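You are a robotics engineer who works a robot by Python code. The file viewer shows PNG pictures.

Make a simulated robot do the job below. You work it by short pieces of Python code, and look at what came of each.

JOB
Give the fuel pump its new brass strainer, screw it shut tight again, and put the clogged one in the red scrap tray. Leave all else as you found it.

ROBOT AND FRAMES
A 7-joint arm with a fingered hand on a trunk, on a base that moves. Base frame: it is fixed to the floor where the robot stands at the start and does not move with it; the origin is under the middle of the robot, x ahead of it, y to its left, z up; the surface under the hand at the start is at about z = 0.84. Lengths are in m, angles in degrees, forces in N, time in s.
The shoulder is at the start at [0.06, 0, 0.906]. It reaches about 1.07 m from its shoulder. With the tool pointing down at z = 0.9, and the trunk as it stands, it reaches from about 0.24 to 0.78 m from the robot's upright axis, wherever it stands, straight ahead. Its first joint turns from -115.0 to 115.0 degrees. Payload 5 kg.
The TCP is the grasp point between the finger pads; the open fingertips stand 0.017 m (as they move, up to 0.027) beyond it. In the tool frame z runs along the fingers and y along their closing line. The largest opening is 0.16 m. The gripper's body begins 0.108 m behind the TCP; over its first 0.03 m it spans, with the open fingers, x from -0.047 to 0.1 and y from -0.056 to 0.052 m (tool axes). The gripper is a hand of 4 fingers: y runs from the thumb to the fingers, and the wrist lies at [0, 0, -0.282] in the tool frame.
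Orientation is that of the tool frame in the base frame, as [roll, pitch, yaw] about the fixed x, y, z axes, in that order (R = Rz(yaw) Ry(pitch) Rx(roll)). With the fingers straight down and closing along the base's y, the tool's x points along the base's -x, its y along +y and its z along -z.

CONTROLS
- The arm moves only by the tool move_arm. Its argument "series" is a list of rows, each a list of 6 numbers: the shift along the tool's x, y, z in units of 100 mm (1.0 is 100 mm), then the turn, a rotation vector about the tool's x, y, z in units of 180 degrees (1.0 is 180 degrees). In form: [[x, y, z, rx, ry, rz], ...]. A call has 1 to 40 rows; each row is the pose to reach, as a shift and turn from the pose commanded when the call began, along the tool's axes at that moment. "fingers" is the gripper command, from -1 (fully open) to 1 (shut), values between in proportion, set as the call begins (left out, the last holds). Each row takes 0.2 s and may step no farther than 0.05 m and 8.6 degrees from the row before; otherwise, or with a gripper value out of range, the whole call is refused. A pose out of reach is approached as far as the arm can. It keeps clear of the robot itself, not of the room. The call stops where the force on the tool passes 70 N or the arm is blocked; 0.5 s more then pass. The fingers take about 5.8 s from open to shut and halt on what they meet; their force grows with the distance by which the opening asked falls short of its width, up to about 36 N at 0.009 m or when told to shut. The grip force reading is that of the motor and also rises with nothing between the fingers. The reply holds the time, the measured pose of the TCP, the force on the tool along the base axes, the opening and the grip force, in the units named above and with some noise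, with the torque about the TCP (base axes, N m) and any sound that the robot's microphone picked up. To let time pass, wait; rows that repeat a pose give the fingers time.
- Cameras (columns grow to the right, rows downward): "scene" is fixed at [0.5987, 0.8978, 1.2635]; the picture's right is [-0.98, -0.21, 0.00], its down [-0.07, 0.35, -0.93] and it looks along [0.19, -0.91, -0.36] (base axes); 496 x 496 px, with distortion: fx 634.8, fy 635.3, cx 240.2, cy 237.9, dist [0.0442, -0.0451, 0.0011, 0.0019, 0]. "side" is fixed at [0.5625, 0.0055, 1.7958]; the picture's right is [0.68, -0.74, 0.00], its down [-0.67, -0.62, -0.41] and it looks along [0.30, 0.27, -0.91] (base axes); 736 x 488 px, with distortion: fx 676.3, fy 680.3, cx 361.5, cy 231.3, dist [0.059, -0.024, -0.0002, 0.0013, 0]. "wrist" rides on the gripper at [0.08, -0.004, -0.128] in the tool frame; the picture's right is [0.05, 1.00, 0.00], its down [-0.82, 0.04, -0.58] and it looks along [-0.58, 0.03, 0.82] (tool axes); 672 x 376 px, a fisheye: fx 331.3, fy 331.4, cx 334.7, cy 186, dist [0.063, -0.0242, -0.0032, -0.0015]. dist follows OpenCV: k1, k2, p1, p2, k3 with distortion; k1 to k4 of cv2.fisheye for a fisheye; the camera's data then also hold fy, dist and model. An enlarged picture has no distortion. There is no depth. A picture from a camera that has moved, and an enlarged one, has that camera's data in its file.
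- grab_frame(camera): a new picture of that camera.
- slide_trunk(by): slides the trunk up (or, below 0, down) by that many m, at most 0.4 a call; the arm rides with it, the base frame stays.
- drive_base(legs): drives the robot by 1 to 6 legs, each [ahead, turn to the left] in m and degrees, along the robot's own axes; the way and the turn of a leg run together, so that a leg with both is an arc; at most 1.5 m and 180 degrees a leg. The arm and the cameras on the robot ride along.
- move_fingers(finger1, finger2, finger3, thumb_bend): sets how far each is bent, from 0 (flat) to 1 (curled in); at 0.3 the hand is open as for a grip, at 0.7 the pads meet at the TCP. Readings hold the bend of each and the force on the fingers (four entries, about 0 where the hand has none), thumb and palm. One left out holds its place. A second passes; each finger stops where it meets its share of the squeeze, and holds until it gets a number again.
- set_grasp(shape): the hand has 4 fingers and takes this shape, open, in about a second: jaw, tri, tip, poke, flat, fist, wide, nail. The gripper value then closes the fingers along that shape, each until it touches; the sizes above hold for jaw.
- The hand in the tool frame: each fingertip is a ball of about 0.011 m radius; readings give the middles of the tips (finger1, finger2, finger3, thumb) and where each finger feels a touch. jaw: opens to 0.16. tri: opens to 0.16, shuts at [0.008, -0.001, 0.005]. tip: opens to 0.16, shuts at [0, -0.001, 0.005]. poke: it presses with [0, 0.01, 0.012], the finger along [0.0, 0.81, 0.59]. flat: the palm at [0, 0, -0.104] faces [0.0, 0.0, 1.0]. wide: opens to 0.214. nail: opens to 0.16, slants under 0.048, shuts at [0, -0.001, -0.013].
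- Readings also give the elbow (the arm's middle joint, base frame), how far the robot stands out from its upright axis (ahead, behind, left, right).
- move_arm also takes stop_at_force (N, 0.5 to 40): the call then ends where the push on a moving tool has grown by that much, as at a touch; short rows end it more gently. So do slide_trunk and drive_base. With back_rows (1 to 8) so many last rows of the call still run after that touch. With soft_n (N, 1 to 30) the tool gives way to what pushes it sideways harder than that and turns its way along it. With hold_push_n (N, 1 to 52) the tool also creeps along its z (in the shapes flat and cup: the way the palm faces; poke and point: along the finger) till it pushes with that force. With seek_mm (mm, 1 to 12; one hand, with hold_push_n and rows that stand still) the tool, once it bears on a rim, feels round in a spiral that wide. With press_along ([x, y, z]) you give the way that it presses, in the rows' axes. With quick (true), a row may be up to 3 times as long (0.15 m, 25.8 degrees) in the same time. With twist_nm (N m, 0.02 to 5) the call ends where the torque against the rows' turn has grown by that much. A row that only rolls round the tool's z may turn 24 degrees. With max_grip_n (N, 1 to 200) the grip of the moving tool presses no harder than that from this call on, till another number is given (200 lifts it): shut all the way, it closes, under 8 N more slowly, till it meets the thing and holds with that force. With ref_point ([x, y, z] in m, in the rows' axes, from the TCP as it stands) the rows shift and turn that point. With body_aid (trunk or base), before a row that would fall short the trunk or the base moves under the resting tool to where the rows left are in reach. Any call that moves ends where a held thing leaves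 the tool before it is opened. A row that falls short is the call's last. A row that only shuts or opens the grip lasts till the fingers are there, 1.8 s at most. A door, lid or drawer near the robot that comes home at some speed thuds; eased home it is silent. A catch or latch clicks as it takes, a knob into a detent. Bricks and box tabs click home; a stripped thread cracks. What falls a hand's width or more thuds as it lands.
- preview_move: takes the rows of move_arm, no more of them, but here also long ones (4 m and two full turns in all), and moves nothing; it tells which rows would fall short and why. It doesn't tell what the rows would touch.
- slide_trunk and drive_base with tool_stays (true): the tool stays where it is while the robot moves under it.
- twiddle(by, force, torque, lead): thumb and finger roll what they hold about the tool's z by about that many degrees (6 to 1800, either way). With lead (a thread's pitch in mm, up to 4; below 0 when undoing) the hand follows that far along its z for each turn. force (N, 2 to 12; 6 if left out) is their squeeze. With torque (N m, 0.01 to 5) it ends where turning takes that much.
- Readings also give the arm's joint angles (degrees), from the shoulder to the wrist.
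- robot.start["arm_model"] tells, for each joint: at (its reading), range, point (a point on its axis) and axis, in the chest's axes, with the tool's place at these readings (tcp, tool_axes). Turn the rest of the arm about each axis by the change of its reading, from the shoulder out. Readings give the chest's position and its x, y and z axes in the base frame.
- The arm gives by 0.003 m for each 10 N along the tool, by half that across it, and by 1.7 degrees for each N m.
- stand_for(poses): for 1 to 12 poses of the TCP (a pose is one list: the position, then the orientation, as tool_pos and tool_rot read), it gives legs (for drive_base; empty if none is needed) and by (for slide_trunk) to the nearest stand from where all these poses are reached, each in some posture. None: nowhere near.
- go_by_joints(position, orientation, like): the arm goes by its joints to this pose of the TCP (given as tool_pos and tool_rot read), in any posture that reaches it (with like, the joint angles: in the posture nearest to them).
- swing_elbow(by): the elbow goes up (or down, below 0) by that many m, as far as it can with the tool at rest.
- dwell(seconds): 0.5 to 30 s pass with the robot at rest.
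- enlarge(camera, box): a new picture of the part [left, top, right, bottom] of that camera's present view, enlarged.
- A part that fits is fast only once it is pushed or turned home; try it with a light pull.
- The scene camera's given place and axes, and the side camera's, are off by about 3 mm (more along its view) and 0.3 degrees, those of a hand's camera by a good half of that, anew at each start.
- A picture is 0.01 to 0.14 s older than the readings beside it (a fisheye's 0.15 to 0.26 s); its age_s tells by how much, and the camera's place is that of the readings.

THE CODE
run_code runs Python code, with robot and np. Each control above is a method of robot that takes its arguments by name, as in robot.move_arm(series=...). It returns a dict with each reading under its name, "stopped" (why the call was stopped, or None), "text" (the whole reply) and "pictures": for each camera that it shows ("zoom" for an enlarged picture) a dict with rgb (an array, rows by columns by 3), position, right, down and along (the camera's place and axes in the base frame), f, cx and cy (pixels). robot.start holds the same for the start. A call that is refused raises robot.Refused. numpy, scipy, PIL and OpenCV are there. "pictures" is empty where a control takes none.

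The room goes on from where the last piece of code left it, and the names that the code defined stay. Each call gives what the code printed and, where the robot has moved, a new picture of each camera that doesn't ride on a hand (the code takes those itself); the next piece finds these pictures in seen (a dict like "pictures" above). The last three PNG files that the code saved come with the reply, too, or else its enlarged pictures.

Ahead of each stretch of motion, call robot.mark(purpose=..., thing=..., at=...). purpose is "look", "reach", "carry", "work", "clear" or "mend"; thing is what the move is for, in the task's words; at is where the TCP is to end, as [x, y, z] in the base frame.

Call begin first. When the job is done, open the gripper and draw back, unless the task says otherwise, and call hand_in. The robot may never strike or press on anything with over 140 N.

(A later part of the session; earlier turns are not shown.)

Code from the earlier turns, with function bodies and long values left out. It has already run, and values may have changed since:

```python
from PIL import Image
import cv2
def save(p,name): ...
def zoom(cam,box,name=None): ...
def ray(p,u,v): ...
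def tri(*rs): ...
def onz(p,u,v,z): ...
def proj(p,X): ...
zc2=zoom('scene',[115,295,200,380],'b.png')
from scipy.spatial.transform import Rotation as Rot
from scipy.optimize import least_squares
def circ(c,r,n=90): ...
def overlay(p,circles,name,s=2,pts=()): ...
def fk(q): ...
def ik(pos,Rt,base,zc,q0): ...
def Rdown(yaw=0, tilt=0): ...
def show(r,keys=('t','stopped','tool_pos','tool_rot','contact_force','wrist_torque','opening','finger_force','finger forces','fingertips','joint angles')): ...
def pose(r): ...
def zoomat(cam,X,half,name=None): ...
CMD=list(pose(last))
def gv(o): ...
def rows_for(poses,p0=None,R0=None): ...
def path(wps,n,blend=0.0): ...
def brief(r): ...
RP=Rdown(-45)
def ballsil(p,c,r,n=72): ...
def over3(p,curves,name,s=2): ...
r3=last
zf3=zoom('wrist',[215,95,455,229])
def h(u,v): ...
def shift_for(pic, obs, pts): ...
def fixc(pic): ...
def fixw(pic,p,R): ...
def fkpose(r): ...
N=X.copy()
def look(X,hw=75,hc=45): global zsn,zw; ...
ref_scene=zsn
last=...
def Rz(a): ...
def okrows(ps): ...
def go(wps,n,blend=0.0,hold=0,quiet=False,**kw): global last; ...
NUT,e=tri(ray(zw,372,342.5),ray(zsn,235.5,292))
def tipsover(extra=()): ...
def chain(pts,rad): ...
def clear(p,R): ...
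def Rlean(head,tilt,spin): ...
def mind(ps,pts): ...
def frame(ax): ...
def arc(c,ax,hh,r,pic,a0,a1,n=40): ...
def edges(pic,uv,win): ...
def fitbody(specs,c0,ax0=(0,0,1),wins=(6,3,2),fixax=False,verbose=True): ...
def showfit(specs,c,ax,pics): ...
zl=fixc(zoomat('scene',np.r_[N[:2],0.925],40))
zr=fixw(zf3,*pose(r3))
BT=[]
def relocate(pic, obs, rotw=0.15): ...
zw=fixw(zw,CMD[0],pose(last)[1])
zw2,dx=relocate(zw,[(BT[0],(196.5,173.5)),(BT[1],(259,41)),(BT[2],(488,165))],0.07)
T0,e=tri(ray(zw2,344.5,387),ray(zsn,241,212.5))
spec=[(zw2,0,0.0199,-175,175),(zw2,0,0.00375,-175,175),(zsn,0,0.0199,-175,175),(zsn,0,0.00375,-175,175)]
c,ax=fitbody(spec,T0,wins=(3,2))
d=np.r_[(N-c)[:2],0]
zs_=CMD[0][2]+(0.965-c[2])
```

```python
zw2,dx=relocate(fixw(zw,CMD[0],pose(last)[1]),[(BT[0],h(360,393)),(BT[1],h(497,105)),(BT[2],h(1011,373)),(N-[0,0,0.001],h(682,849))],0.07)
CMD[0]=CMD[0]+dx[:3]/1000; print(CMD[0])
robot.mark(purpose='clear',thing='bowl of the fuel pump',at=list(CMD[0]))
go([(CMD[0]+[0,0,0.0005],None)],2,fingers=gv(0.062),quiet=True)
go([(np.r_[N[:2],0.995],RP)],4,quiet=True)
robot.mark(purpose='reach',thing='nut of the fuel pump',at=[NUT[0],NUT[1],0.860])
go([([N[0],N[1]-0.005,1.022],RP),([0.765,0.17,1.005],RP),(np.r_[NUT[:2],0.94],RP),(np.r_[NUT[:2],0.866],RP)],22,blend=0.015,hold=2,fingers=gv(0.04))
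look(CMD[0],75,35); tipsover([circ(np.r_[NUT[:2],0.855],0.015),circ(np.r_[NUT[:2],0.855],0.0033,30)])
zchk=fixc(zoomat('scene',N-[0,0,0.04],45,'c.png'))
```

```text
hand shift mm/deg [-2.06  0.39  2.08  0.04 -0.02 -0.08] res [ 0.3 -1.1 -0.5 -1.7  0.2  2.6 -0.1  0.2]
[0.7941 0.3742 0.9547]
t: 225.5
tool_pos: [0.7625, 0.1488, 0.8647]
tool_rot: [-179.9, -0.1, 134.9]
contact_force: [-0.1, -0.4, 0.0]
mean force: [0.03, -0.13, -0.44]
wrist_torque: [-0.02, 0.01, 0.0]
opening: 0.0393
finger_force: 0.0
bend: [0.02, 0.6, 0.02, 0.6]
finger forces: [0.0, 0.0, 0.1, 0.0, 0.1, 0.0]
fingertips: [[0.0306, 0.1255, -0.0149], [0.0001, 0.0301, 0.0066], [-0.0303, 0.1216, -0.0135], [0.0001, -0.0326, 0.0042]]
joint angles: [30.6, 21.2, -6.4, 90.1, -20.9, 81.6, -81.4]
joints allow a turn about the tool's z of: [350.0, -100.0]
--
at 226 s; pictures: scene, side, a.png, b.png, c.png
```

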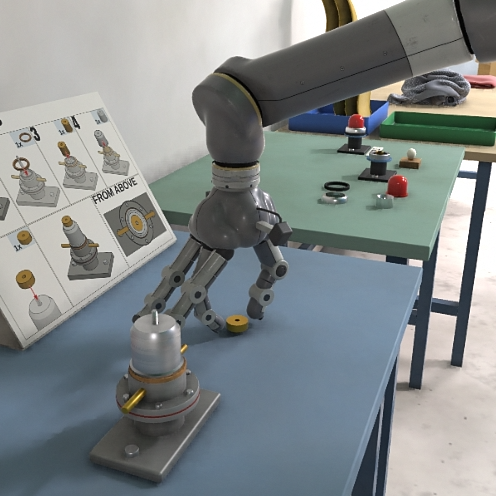

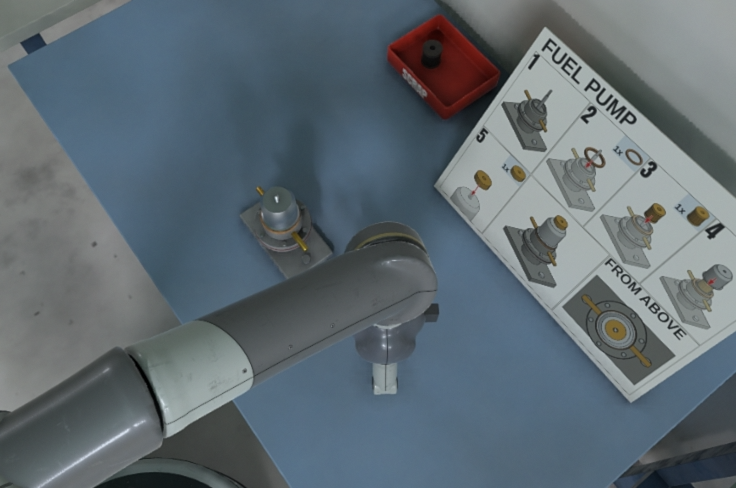

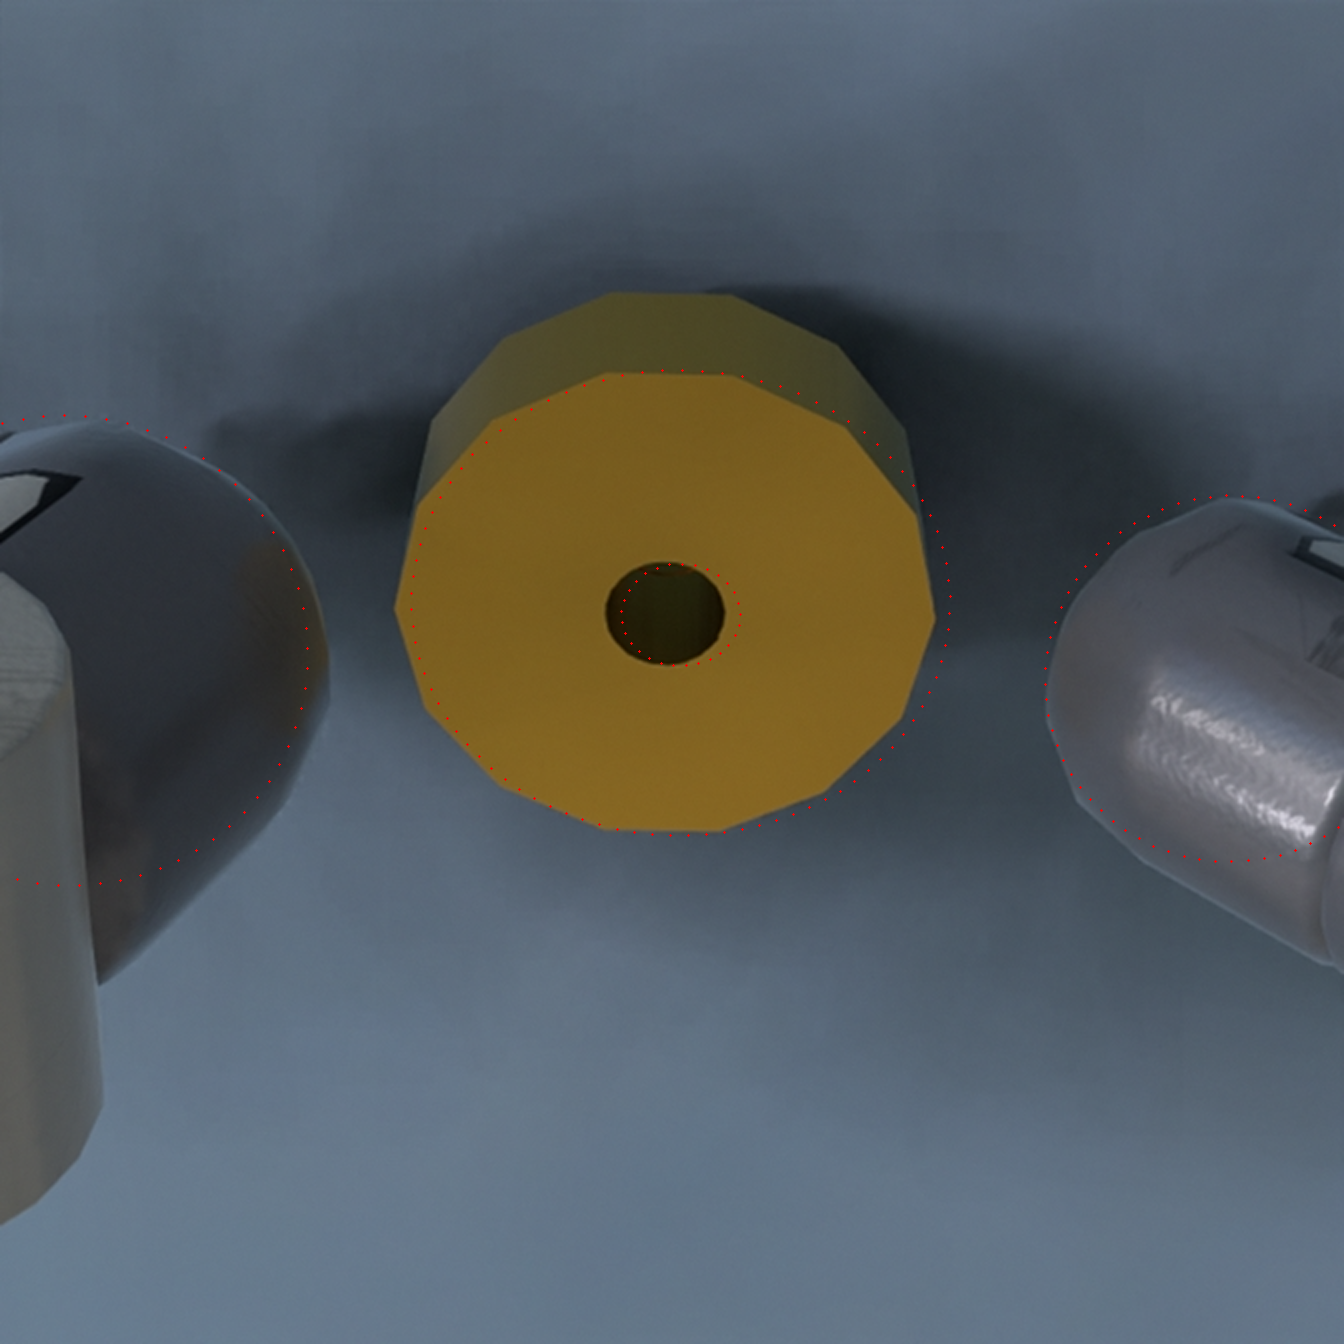

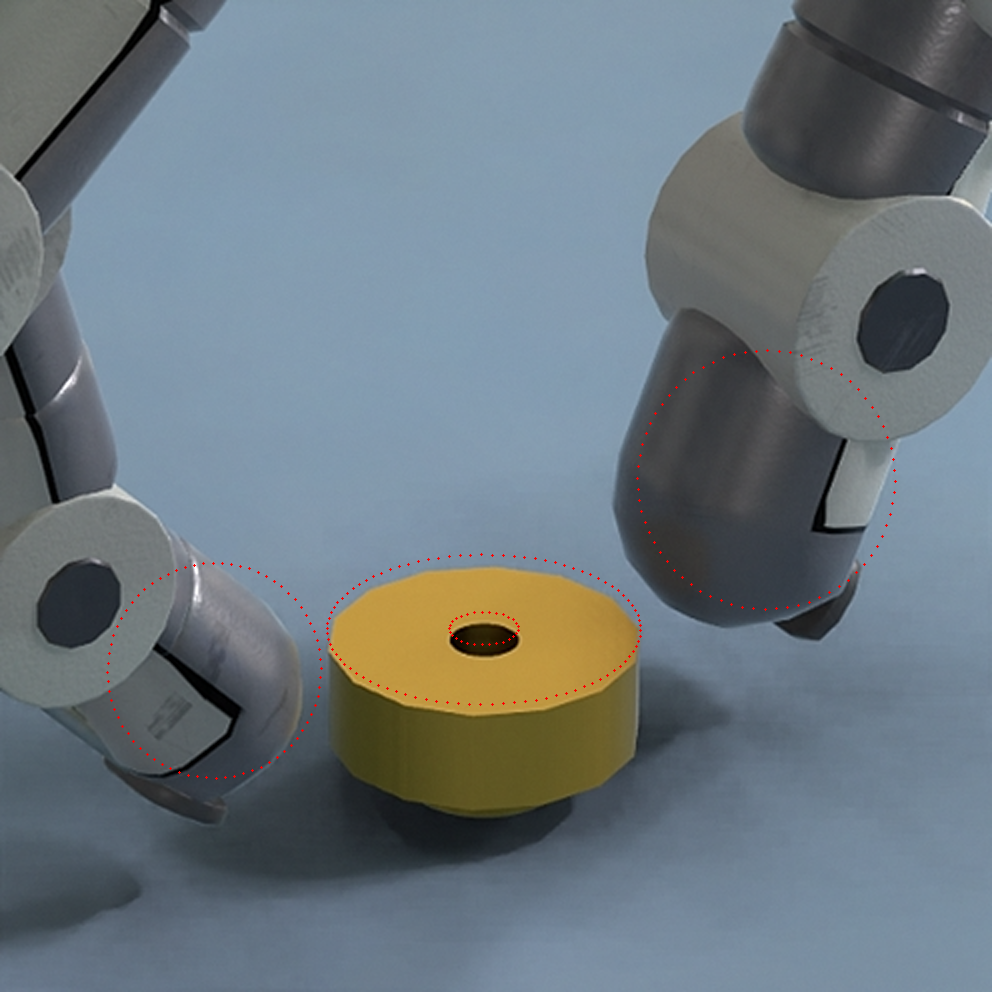

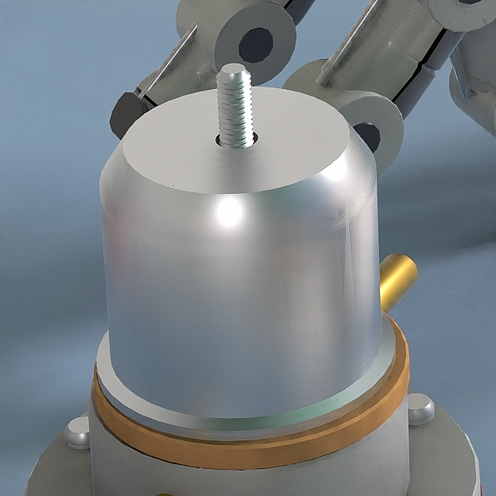

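```python
sh=CMD[1]@[0.0006,-0.0012,0]
go([(CMD[0]+sh-[0,0,0.002],None),(CMD[0]+sh-[0,0,0.009],None)],6,stop_at_force=2.5)
go([(CMD[0],None)],1,hold=5,fingers=1,max_grip_n=5,hold_push_n=3)
look(CMD[0],75,35); save(zsn,'c.png')
if last['finger_force']>3.5 and last['opening']>0.02:
    go([(CMD[0]+[0,0,0.024],None)],4)
    look(CMD[0],75,35)
```

```text
t: 227.3
tool_pos: [0.7614, 0.1488, 0.8593]
tool_rot: [-179.9, 0.0, 134.9]
contact_force: [0.8, -0.2, 0.6]
wrist_torque: [0.02, 0.03, -0.01]
opening: 0.0402
finger_force: 0.1
bend: [0.02, 0.6, 0.02, 0.6]
finger forces: [0.0, 0.5, 0.0, 0.0, 0.2, 0.0]
fingertips: [[0.0306, 0.1255, -0.0149], [0.0001, 0.0301, 0.0066], [-0.0303, 0.1216, -0.0135], [0.0001, -0.0326, 0.0042]]
touch: [-, [-0.0016, 0.0295, 0.0178], -, -]
joint angles: [30.7, 21.3, -6.4, 91.0, -20.5, 80.4, -81.0]
joints allow a turn about the tool's z of: [350.0, -100.0]
stopped in row 6: the force on the tool changed by as much as was asked; the commanded pose now lies on the row's line, as far along as the tool got
--
t: 229.8
tool_pos: [0.761, 0.1497, 0.8586]
tool_rot: [-179.7, 0.1, 134.8]
contact_force: [-0.3, -0.5, 2.8]
mean force: [-0.86, -0.78, 2.61]
wrist_torque: [-0.1, 0.09, -0.03]
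opening: 0.0256
finger_force: 5.2
bend: [0.23, 0.64, 0.2, 0.63]
finger forces: [0.1, 3.9, 0.0, 0.0, 7.2, 0.0]
fingertips: [[0.03, 0.0995, 0.0015], [-0.0002, 0.0223, 0.0062], [-0.0296, 0.1035, -0.0007], [0.0004, -0.0242, 0.0039]]
touch: [-, [-0.0004, 0.0138, 0.0056], -, [0.001, -0.0205, 0.0097]]
joint angles: [30.6, 21.3, -6.5, 91.1, -20.7, 80.4, -80.9]
joints allow a turn about the tool's z of: [350.0, -100.0]
--
t: 230.9
tool_pos: [0.7598, 0.1488, 0.8813]
tool_rot: [-179.9, 0.0, 134.9]
contact_force: [-0.1, 1.2, -0.3]
wrist_torque: [0.03, -0.01, 0.0]
opening: 0.0251
finger_force: 5.3
bend: [0.23, 0.64, 0.23, 0.64]
finger forces: [0.0, 4.3, 0.0, 0.0, 4.3, 0.0]
fingertips: [[0.03, 0.0995, 0.0015], [-0.0002, 0.0223, 0.0062], [-0.0308, 0.0997, 0.002], [0.0004, -0.0242, 0.0039]]
touch: [-, [0.0004, 0.0146, 0.0066], -, [-0.0002, -0.0141, 0.0042]]
joint angles: [30.6, 20.3, -6.6, 89.0, -21.9, 84.0, -82.3]
joints allow a turn about the tool's z of: [350.0, -100.0]
--
at 231 s; pictures: scene, side, c.png, a.png, b.png
```

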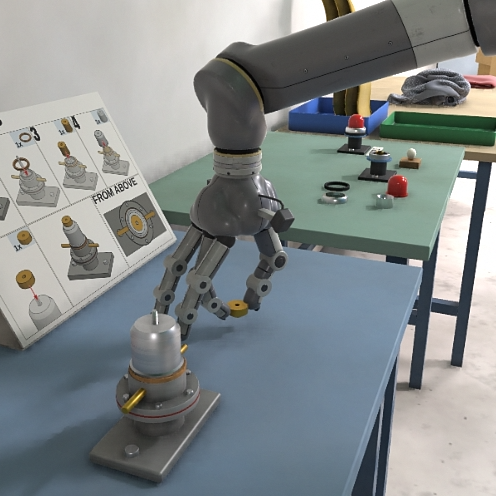

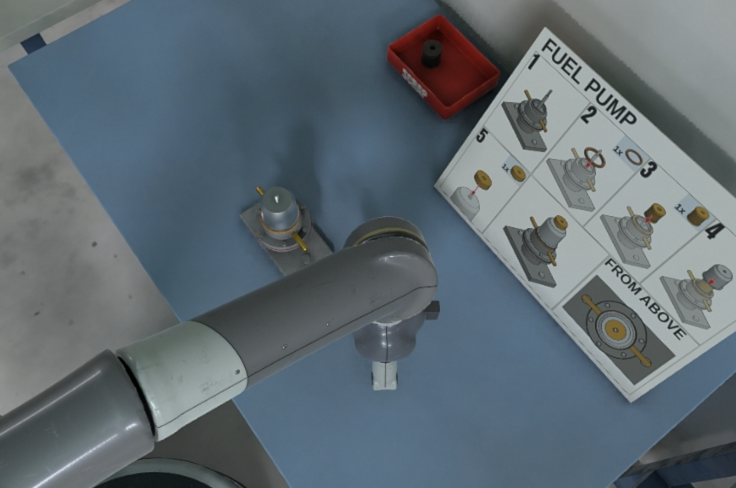

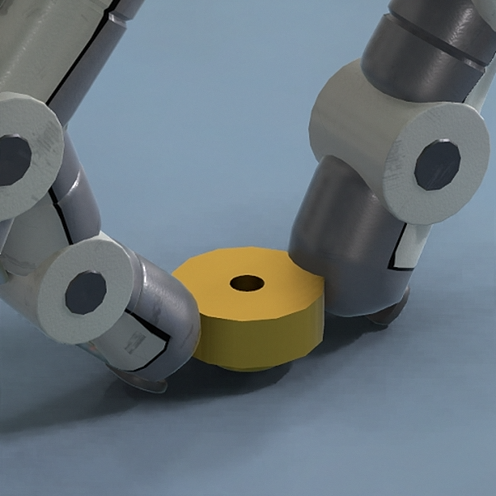

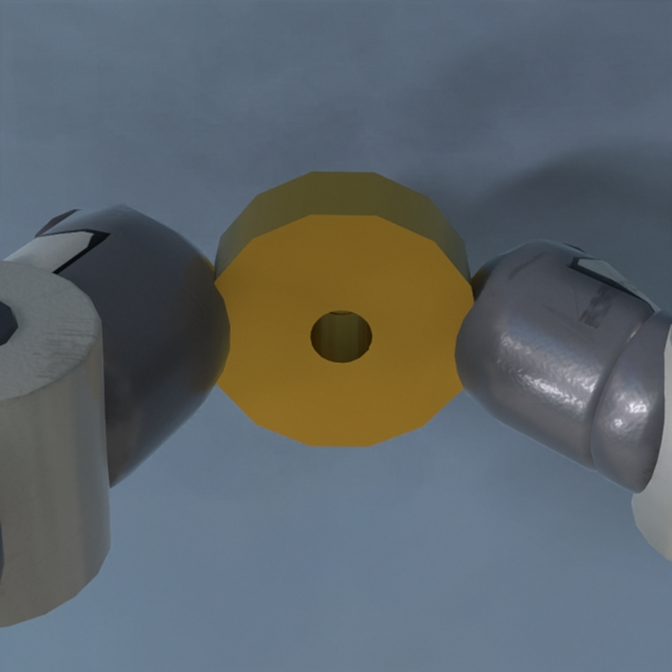

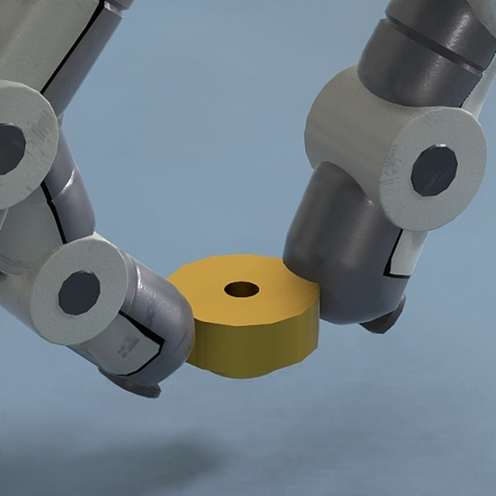

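```python
robot.mark(purpose='carry',thing='nut of the fuel pump',at=[N[0],N[1],0.989])
CMD[0]=(CMD[0]+pose(last)[0])/2; CMD[1]=pose(last)[1]
go([(np.r_[CMD[0][:2],0.95],RP),([0.765,0.19,1.025],RP),(np.r_[N[:2],1.028],RP),(np.r_[N[:2],1.006],RP)],24,blend=0.012,hold=2)
look(N,100,40)
```

```text
t: 236.2
tool_pos: [0.7946, 0.3748, 1.0057]
tool_rot: [-179.9, 0.0, 134.9]
contact_force: [0.5, -0.6, -0.5]
mean force: [0.1, -0.34, -0.56]
wrist_torque: [-0.03, -0.02, 0.02]
opening: 0.0251
finger_force: 4.4
bend: [0.23, 0.64, 0.23, 0.64]
finger forces: [0.1, 4.2, 0.1, 0.0, 4.2, 0.1]
fingertips: [[0.03, 0.0995, 0.0015], [-0.0002, 0.0223, 0.0062], [-0.0308, 0.0997, 0.002], [0.0004, -0.0242, 0.0039]]
touch: [-, [0.0001, 0.0142, 0.0057], -, [-0.0005, -0.0145, 0.0039]]
joint angles: [12.3, 24.7, -1.1, 64.3, -35.7, 111.1, -69.9]
joints allow a turn about the tool's z of: [310.0, -110.0]
--
at 236 s; pictures: scene, side, a.png, b.png
```

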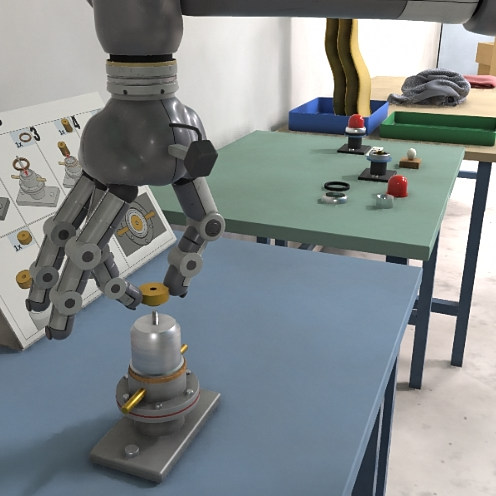

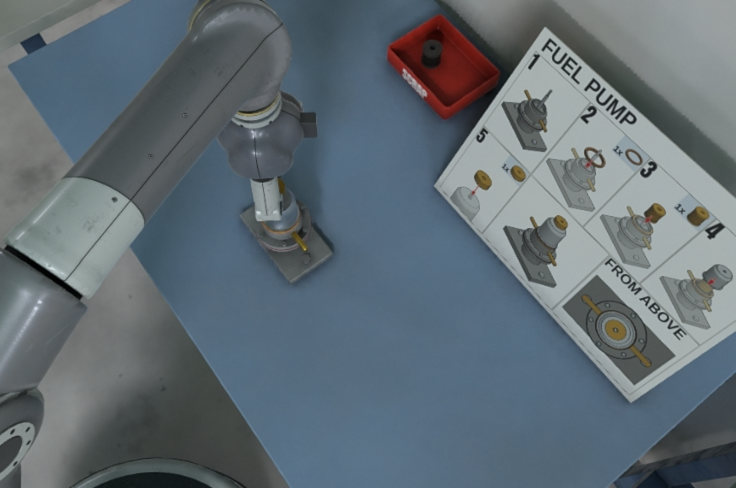

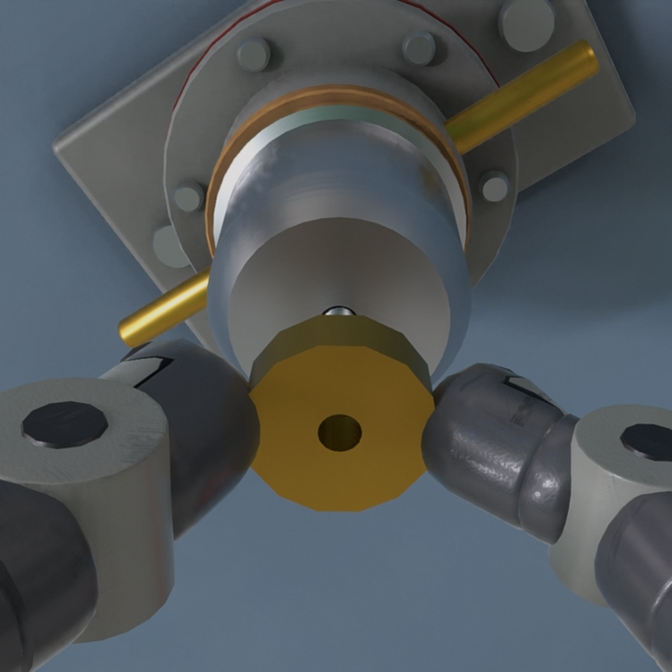

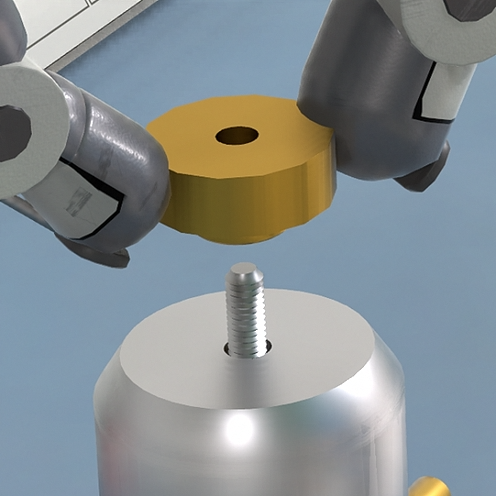

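```python
zw=fixw(zw,CMD[0],pose(last)[1])
zw2,dx=relocate(zw,[(BT[0],(188.5,197.5)),(BT[1],(253,54.5)),(BT[2],(494.5,187.5))],0.07)
# bowl top as a nearer reference
bs=[(zsn,0,0.0199,-150,150)]; 
cb,_=fitbody([(zsn,0,0.0199,-150,150),(zw2,0,0.0199,-110,110)],np.r_[N[:2],0.965],wins=(4,2),fixax=True); print('bowl',(cb-N)*1000)
T0,e=tri(ray(zw2,340,432.5),ray(zsn,237,135.5)); print('hole',T0,e,(T0-N)*1000)
spec=[(zw2,0,0.01475,-65,65),(zw2,0,0.01475,125,235),(zw2,-0.01,0.01475,-65,65),(zw2,0,0.0033,-175,175),(zsn,0,0.01475,-45,70),(zsn,0,0.01475,140,250),(zsn,-0.01,0.01475,-50,80),(zsn,0,0.0033,-175,175)]
c,ax=fitbody(spec,T0,wins=(5,3,2)); print(c,'lean',np.degrees(ax[:2]),'top',(c-N)*1000,'bottom',(c-0.015*ax-N)*1000)
showfit(spec,c,ax,[(zw2,'a.png'),(zsn,'b.png')])
print('stud tip scene',(onz(zsn,243,268,0.979)-N)*1000)
```

```text
hand shift mm/deg [-0.81 -0.13  0.48  0.02 -0.01 -0.08] res [-1.2 -2.   0.7  0.3  0.3  1.7]
res [(-0.07, 0.37), (-0.42, 0.42)]
bowl [  0.2721  -0.437  -15.1084]
hole [0.795  0.374  1.0021] [np.float64(0.0001049422895939115), np.float64(0.00010494228959400927)] [ 0.1525 -0.1837 22.0207]
res [(0.23, 0.62), (0.0, 0.25), (-0.25, 0.26), (-0.01, 0.24), (0.22, 0.48), (0.0, 0.25), (-0.77, 0.77), (-0.02, 0.13)]
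[0.7951 0.3739 1.002 ] lean [-0.2432  0.2833] top [ 0.2371 -0.292  21.9206] bottom [ 0.3007 -0.3662  6.9209]
stud tip scene [ 0.2707 -0.2666 -1.0376]
at 236 s; pictures: a.png, b.png
```

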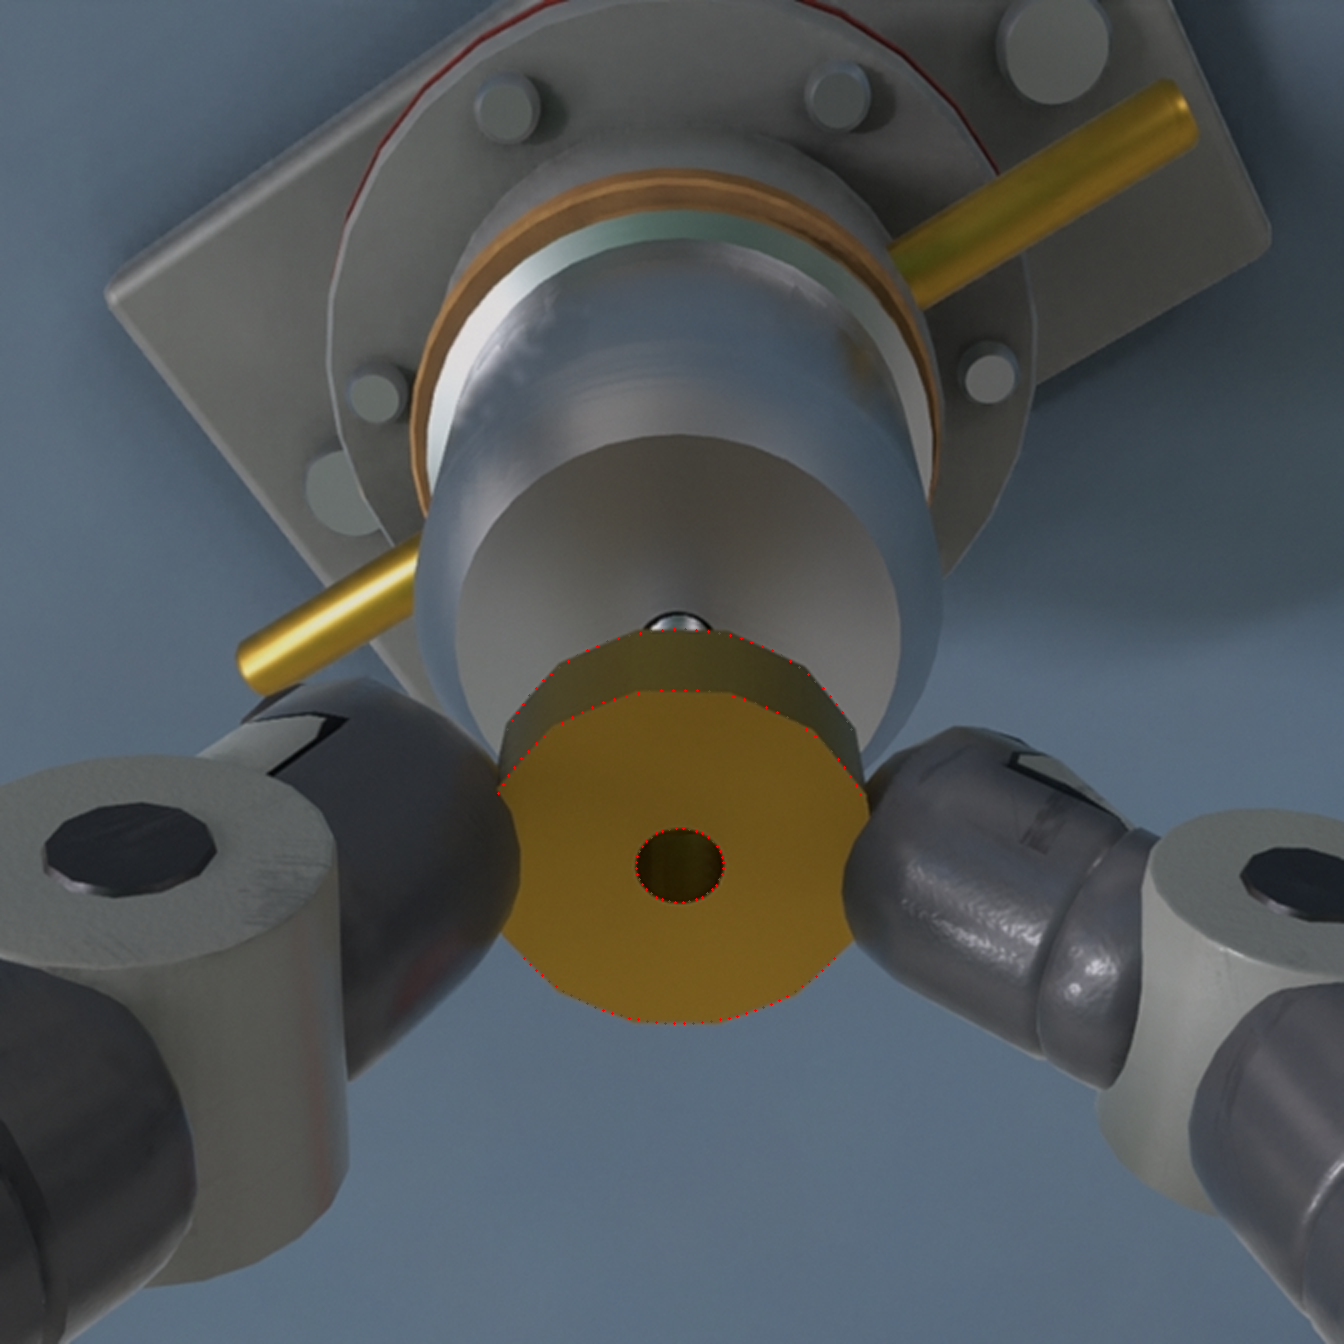

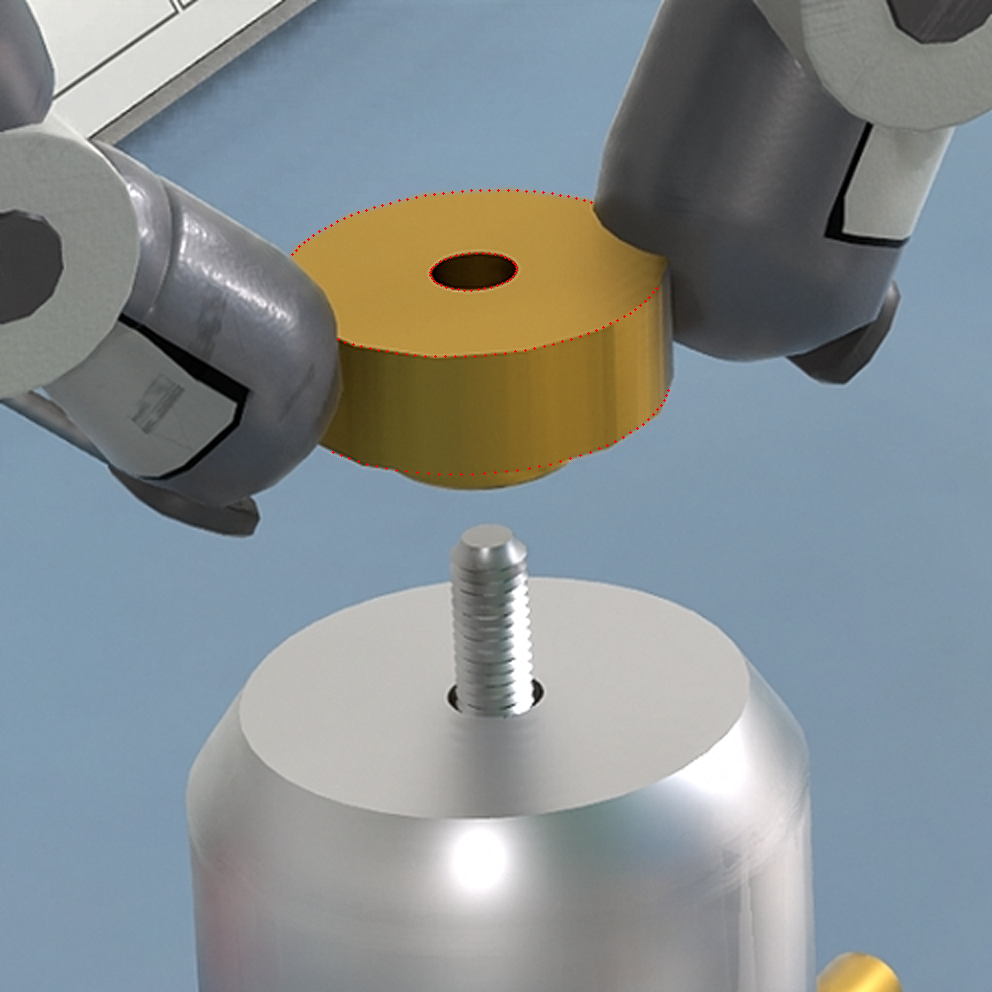

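```python
CMD[0]=CMD[0]+dx[:3]/1000; nut_in_tool=CMD[1].T@(c-CMD[0]); print(nut_in_tool)
d=np.array([-0.00015,0.0002,0]); XY=(CMD[0]+d)[:2].copy()
go([(CMD[0]+d-[0,0,0.005],None),(CMD[0]+d-[0,0,0.020],None)],12,stop_at_force=2)
look(N,100,40)
over3(zsn,[circ(N+[0,0,.004],0.015),circ(N+[0,0,.004],0.0033,30)],'b.png')
```

```text
[-0.0009  0.0006  0.0045]
t: 239.1
tool_pos: [0.7947, 0.3727, 0.9868]
tool_rot: [-179.9, 0.0, 134.9]
contact_force: [0.9, -0.1, 1.5]
wrist_torque: [0.02, 0.0, 0.0]
opening: 0.025
finger_force: 4.5
bend: [0.23, 0.64, 0.23, 0.64]
finger forces: [0.0, 4.7, 0.0, 0.1, 4.5, 0.0]
fingertips: [[0.03, 0.0995, 0.0015], [-0.0002, 0.0223, 0.0062], [-0.0308, 0.0997, 0.002], [-0.0007, -0.0239, 0.0035]]
touch: [-, [-0.0006, 0.014, 0.0064], -, [-0.0009, -0.0139, 0.0039]]
joint angles: [12.4, 24.4, -0.9, 67.5, -33.7, 107.0, -67.9]
joints allow a turn about the tool's z of: [310.0, -110.0]
stopped in row 12: the force on the tool changed by as much as was asked; the commanded pose now lies on the row's line, as far along as the tool got
--
at 239 s; pictures: scene, side, a.png, b.png
```

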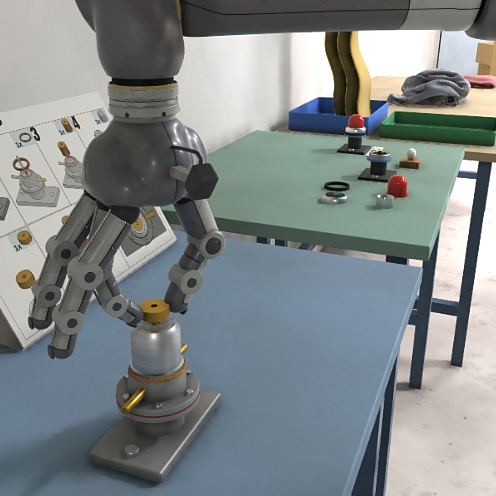

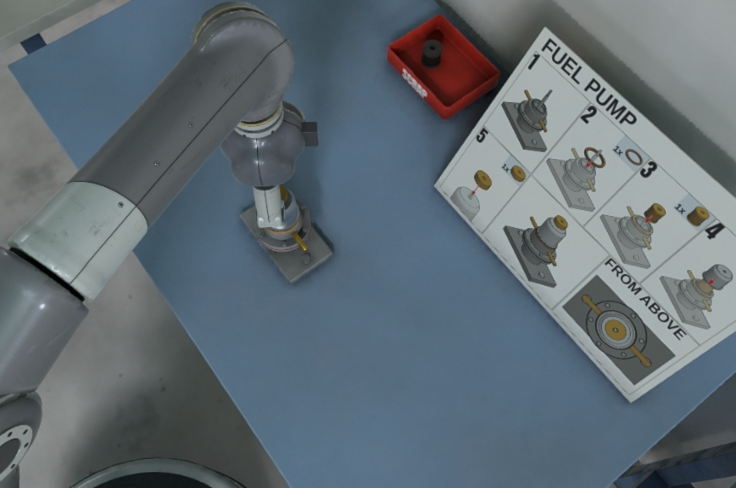

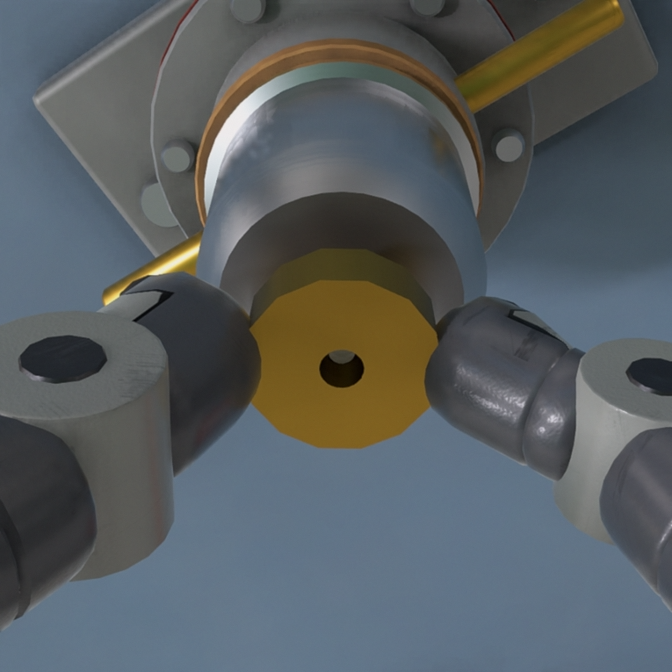

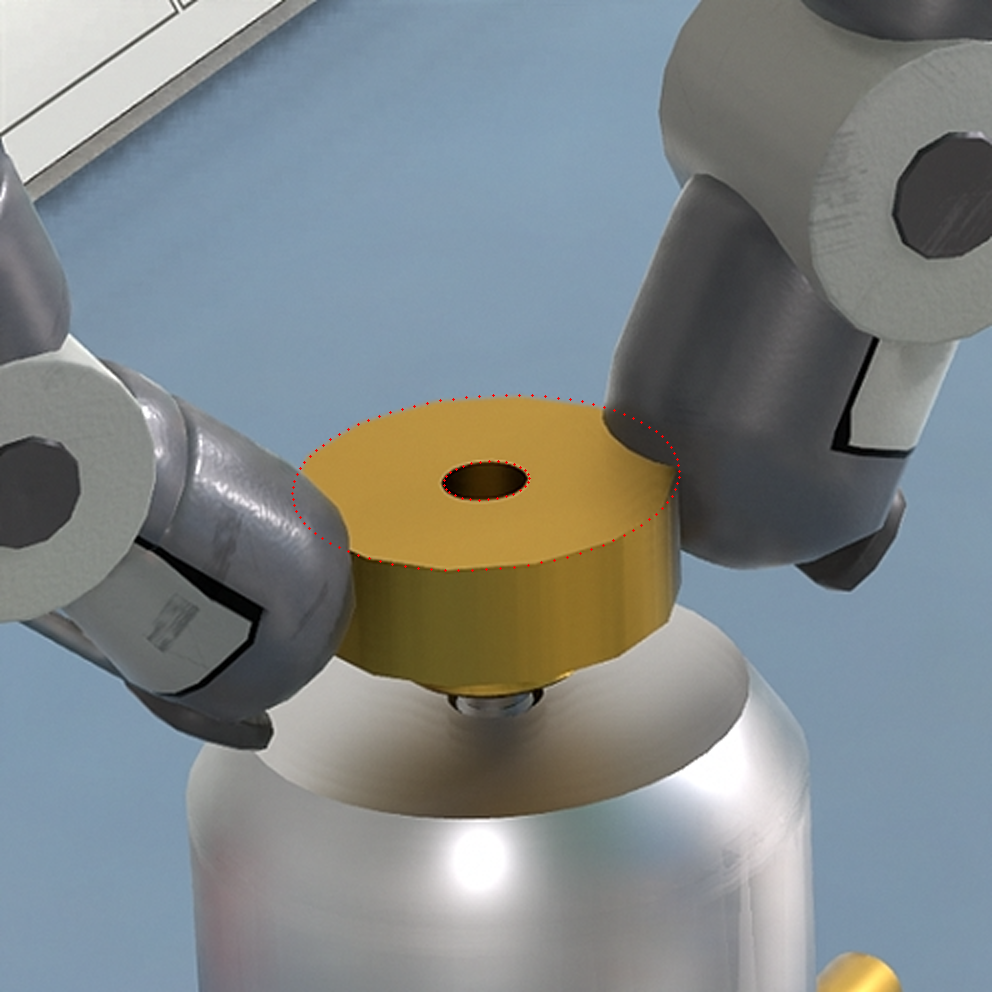

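```python
robot.mark(purpose='work',thing='nut of the fuel pump (screw tight)',at=[N[0],N[1],0.9825])
last=robot.twiddle(by=1800,force=6,lead=1.2,torque=0.15); brief(last)
CMD[:]=pose(last)
look(N,100,40)
dz=0.004-last.get('fingers rolled',0)/360/1000
over3(zsn,[circ(N+[0,0,dz],0.015),circ(N+[0,0,dz],0.0033,30)],'b.png')
```

```text
t: 324.9
tool_pos: [0.7983, 0.3696, 0.981]
tool_rot: [177.6, 0.0, -73.1]
contact_force: [-0.5, -0.5, 0.0]
mean force: [-0.14, 0.04, 0.22]
wrist_torque: [-0.03, -0.01, 0.0]
opening: 0.0359
finger_force: 0.1
bend: [0.04, 0.61, 0.02, 0.61]
finger forces: [0.0, 0.0, 0.0, 0.0, 0.1, 0.0]
fingertips: [[0.0293, 0.1201, -0.0104], [0.0004, 0.0279, 0.0055], [-0.0303, 0.124, -0.0144], [0.0004, -0.03, 0.0042]]
joint angles: [-20.6, 38.1, -62.9, 65.1, -8.1, 119.1, 113.5]
fingers rolled: 1284.0
strokes: 11
stopped: the twist at the wrist rose to the torque asked for
--
at 325 s; pictures: scene, side, a.png, b.png
```

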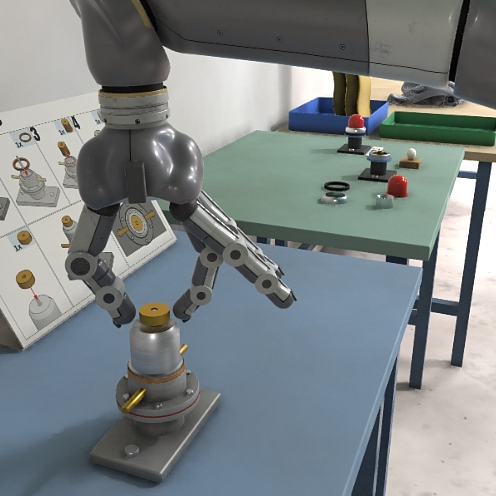

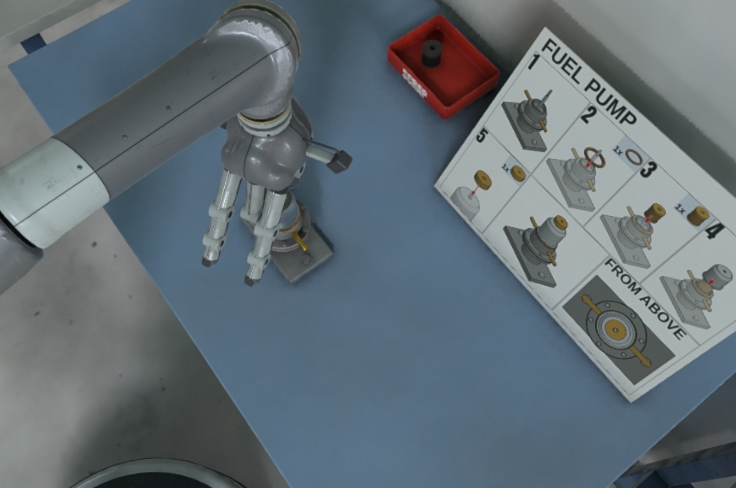

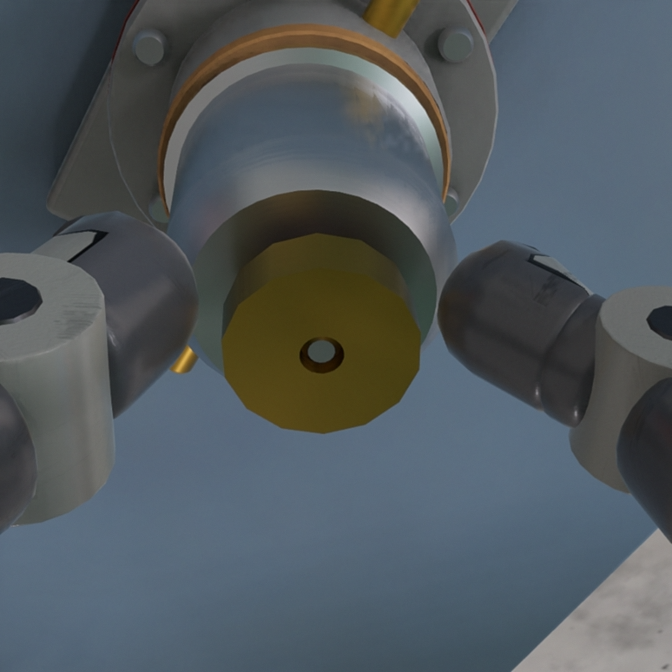

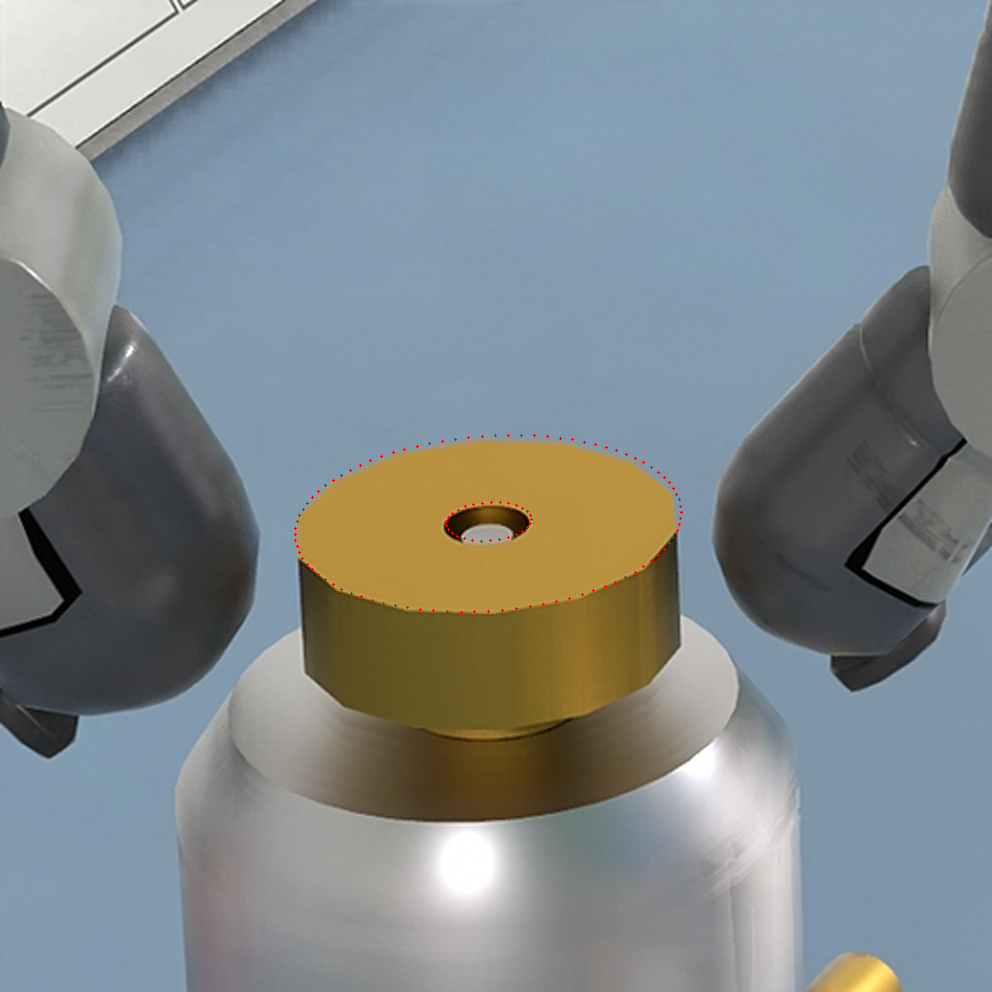

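```python
def nutz(pic):
    # height of the nut's top from the bore's rim, with the axis held fixed
    out=[]
    for r_,a0,a1 in ((0.0033,120,240),(0.0147,140,220),(0.0147,-60,60)):
        z=N[2]
        for win in (4,2):
            uv=proj(pic,arc(np.r_[N[:2],z],[0,0,1],0,r_,pic,a0,a1,120)); e,nn=edges(pic,uv,win)
            g=((proj(pic,arc(np.r_[N[:2],z+0.001],[0,0,1],0,r_,pic,a0,a1,120))-uv)*nn).sum(1)
            z+=0.001*(((e-uv)*nn).sum(1)@g)/(g@g)
        out.append((z-N[2])*1000)
    return np.array(out)
znow=fixc(zoom('scene',[115,295,200,380]))
z_ref=nutz(fixc(zc2)); print(z_ref,nutz(ref_scene),nutz(znow),'diff mm',nutz(znow)-z_ref)
cmpim=np.hstack([cv2.resize(p_['rgb'][30:250,90:390],None,fx=2.4,fy=2.4,interpolation=cv2.INTER_CUBIC) for p_ in (zc2,znow)]); Image.fromarray(cmpim).save('a.png')
print('nut in tool',CMD[1].T@(onz(zw,322,355,N[2]+0.0002)-CMD[0]),CMD[1].T@(N-CMD[0]))
print(last['text'])
tp=[CMD[0]+CMD[1]@np.array(last['fingertips'][i]) for i in (1,3)]
over3(zsn,[ballsil(zsn,tp[0],0.010),ballsil(zsn,tp[1],0.0125)],'b.png')
```

```text
[-0.0327 -0.0129 -0.0445] [-0.0338 -0.0154 -0.0391] [0.1545 0.1651 0.1379] diff mm [0.1872 0.178  0.1824]
nut in tool [-0.0062  0.0015  0.0008] [-0.0054  0.002   0.001 ]
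t: 324.9
tool_pos: [0.7983, 0.3696, 0.981]
tool_rot: [177.6, 0.0, -73.1]
contact_force: [-0.5, -0.5, 0.0]
mean force: [-0.14, 0.04, 0.22]
wrist_torque: [-0.03, -0.01, 0.0]
opening: 0.0359
finger_force: 0.1
shape: tip
bend: [0.04, 0.61, 0.02, 0.61]
finger forces: [0.0, 0.0, 0.0, 0.0, 0.1, 0.0]
fingertips: [[0.0293, 0.1201, -0.0104], [0.0004, 0.0279, 0.0055], [-0.0303, 0.124, -0.0144], [0.0004, -0.03, 0.0042]]
joint angles: [-20.6, 38.1, -62.9, 65.1, -8.1, 119.1, 113.5]
elbow: [0.4177, 0.413, 1.2001]
trunk travel left (down, up): [-0.515, 0.475]
robot x, y, heading: [0.1634, 0.2332, 24.3]
stands out: [0.72, 0.302, 0.345, 0.345]
chest position: [0.1618, 0.2336, 0.9068]
chest axes: [[0.9108, 0.4129, -0.0001], [-0.4129, 0.9108, 0.0], [0.0001, 0.0001, 1.0]]
fingers rolled: 1284.0
strokes: 11
stopped: the twist at the wrist rose to the torque asked for
at 325 s; pictures: a.png, b.png
```

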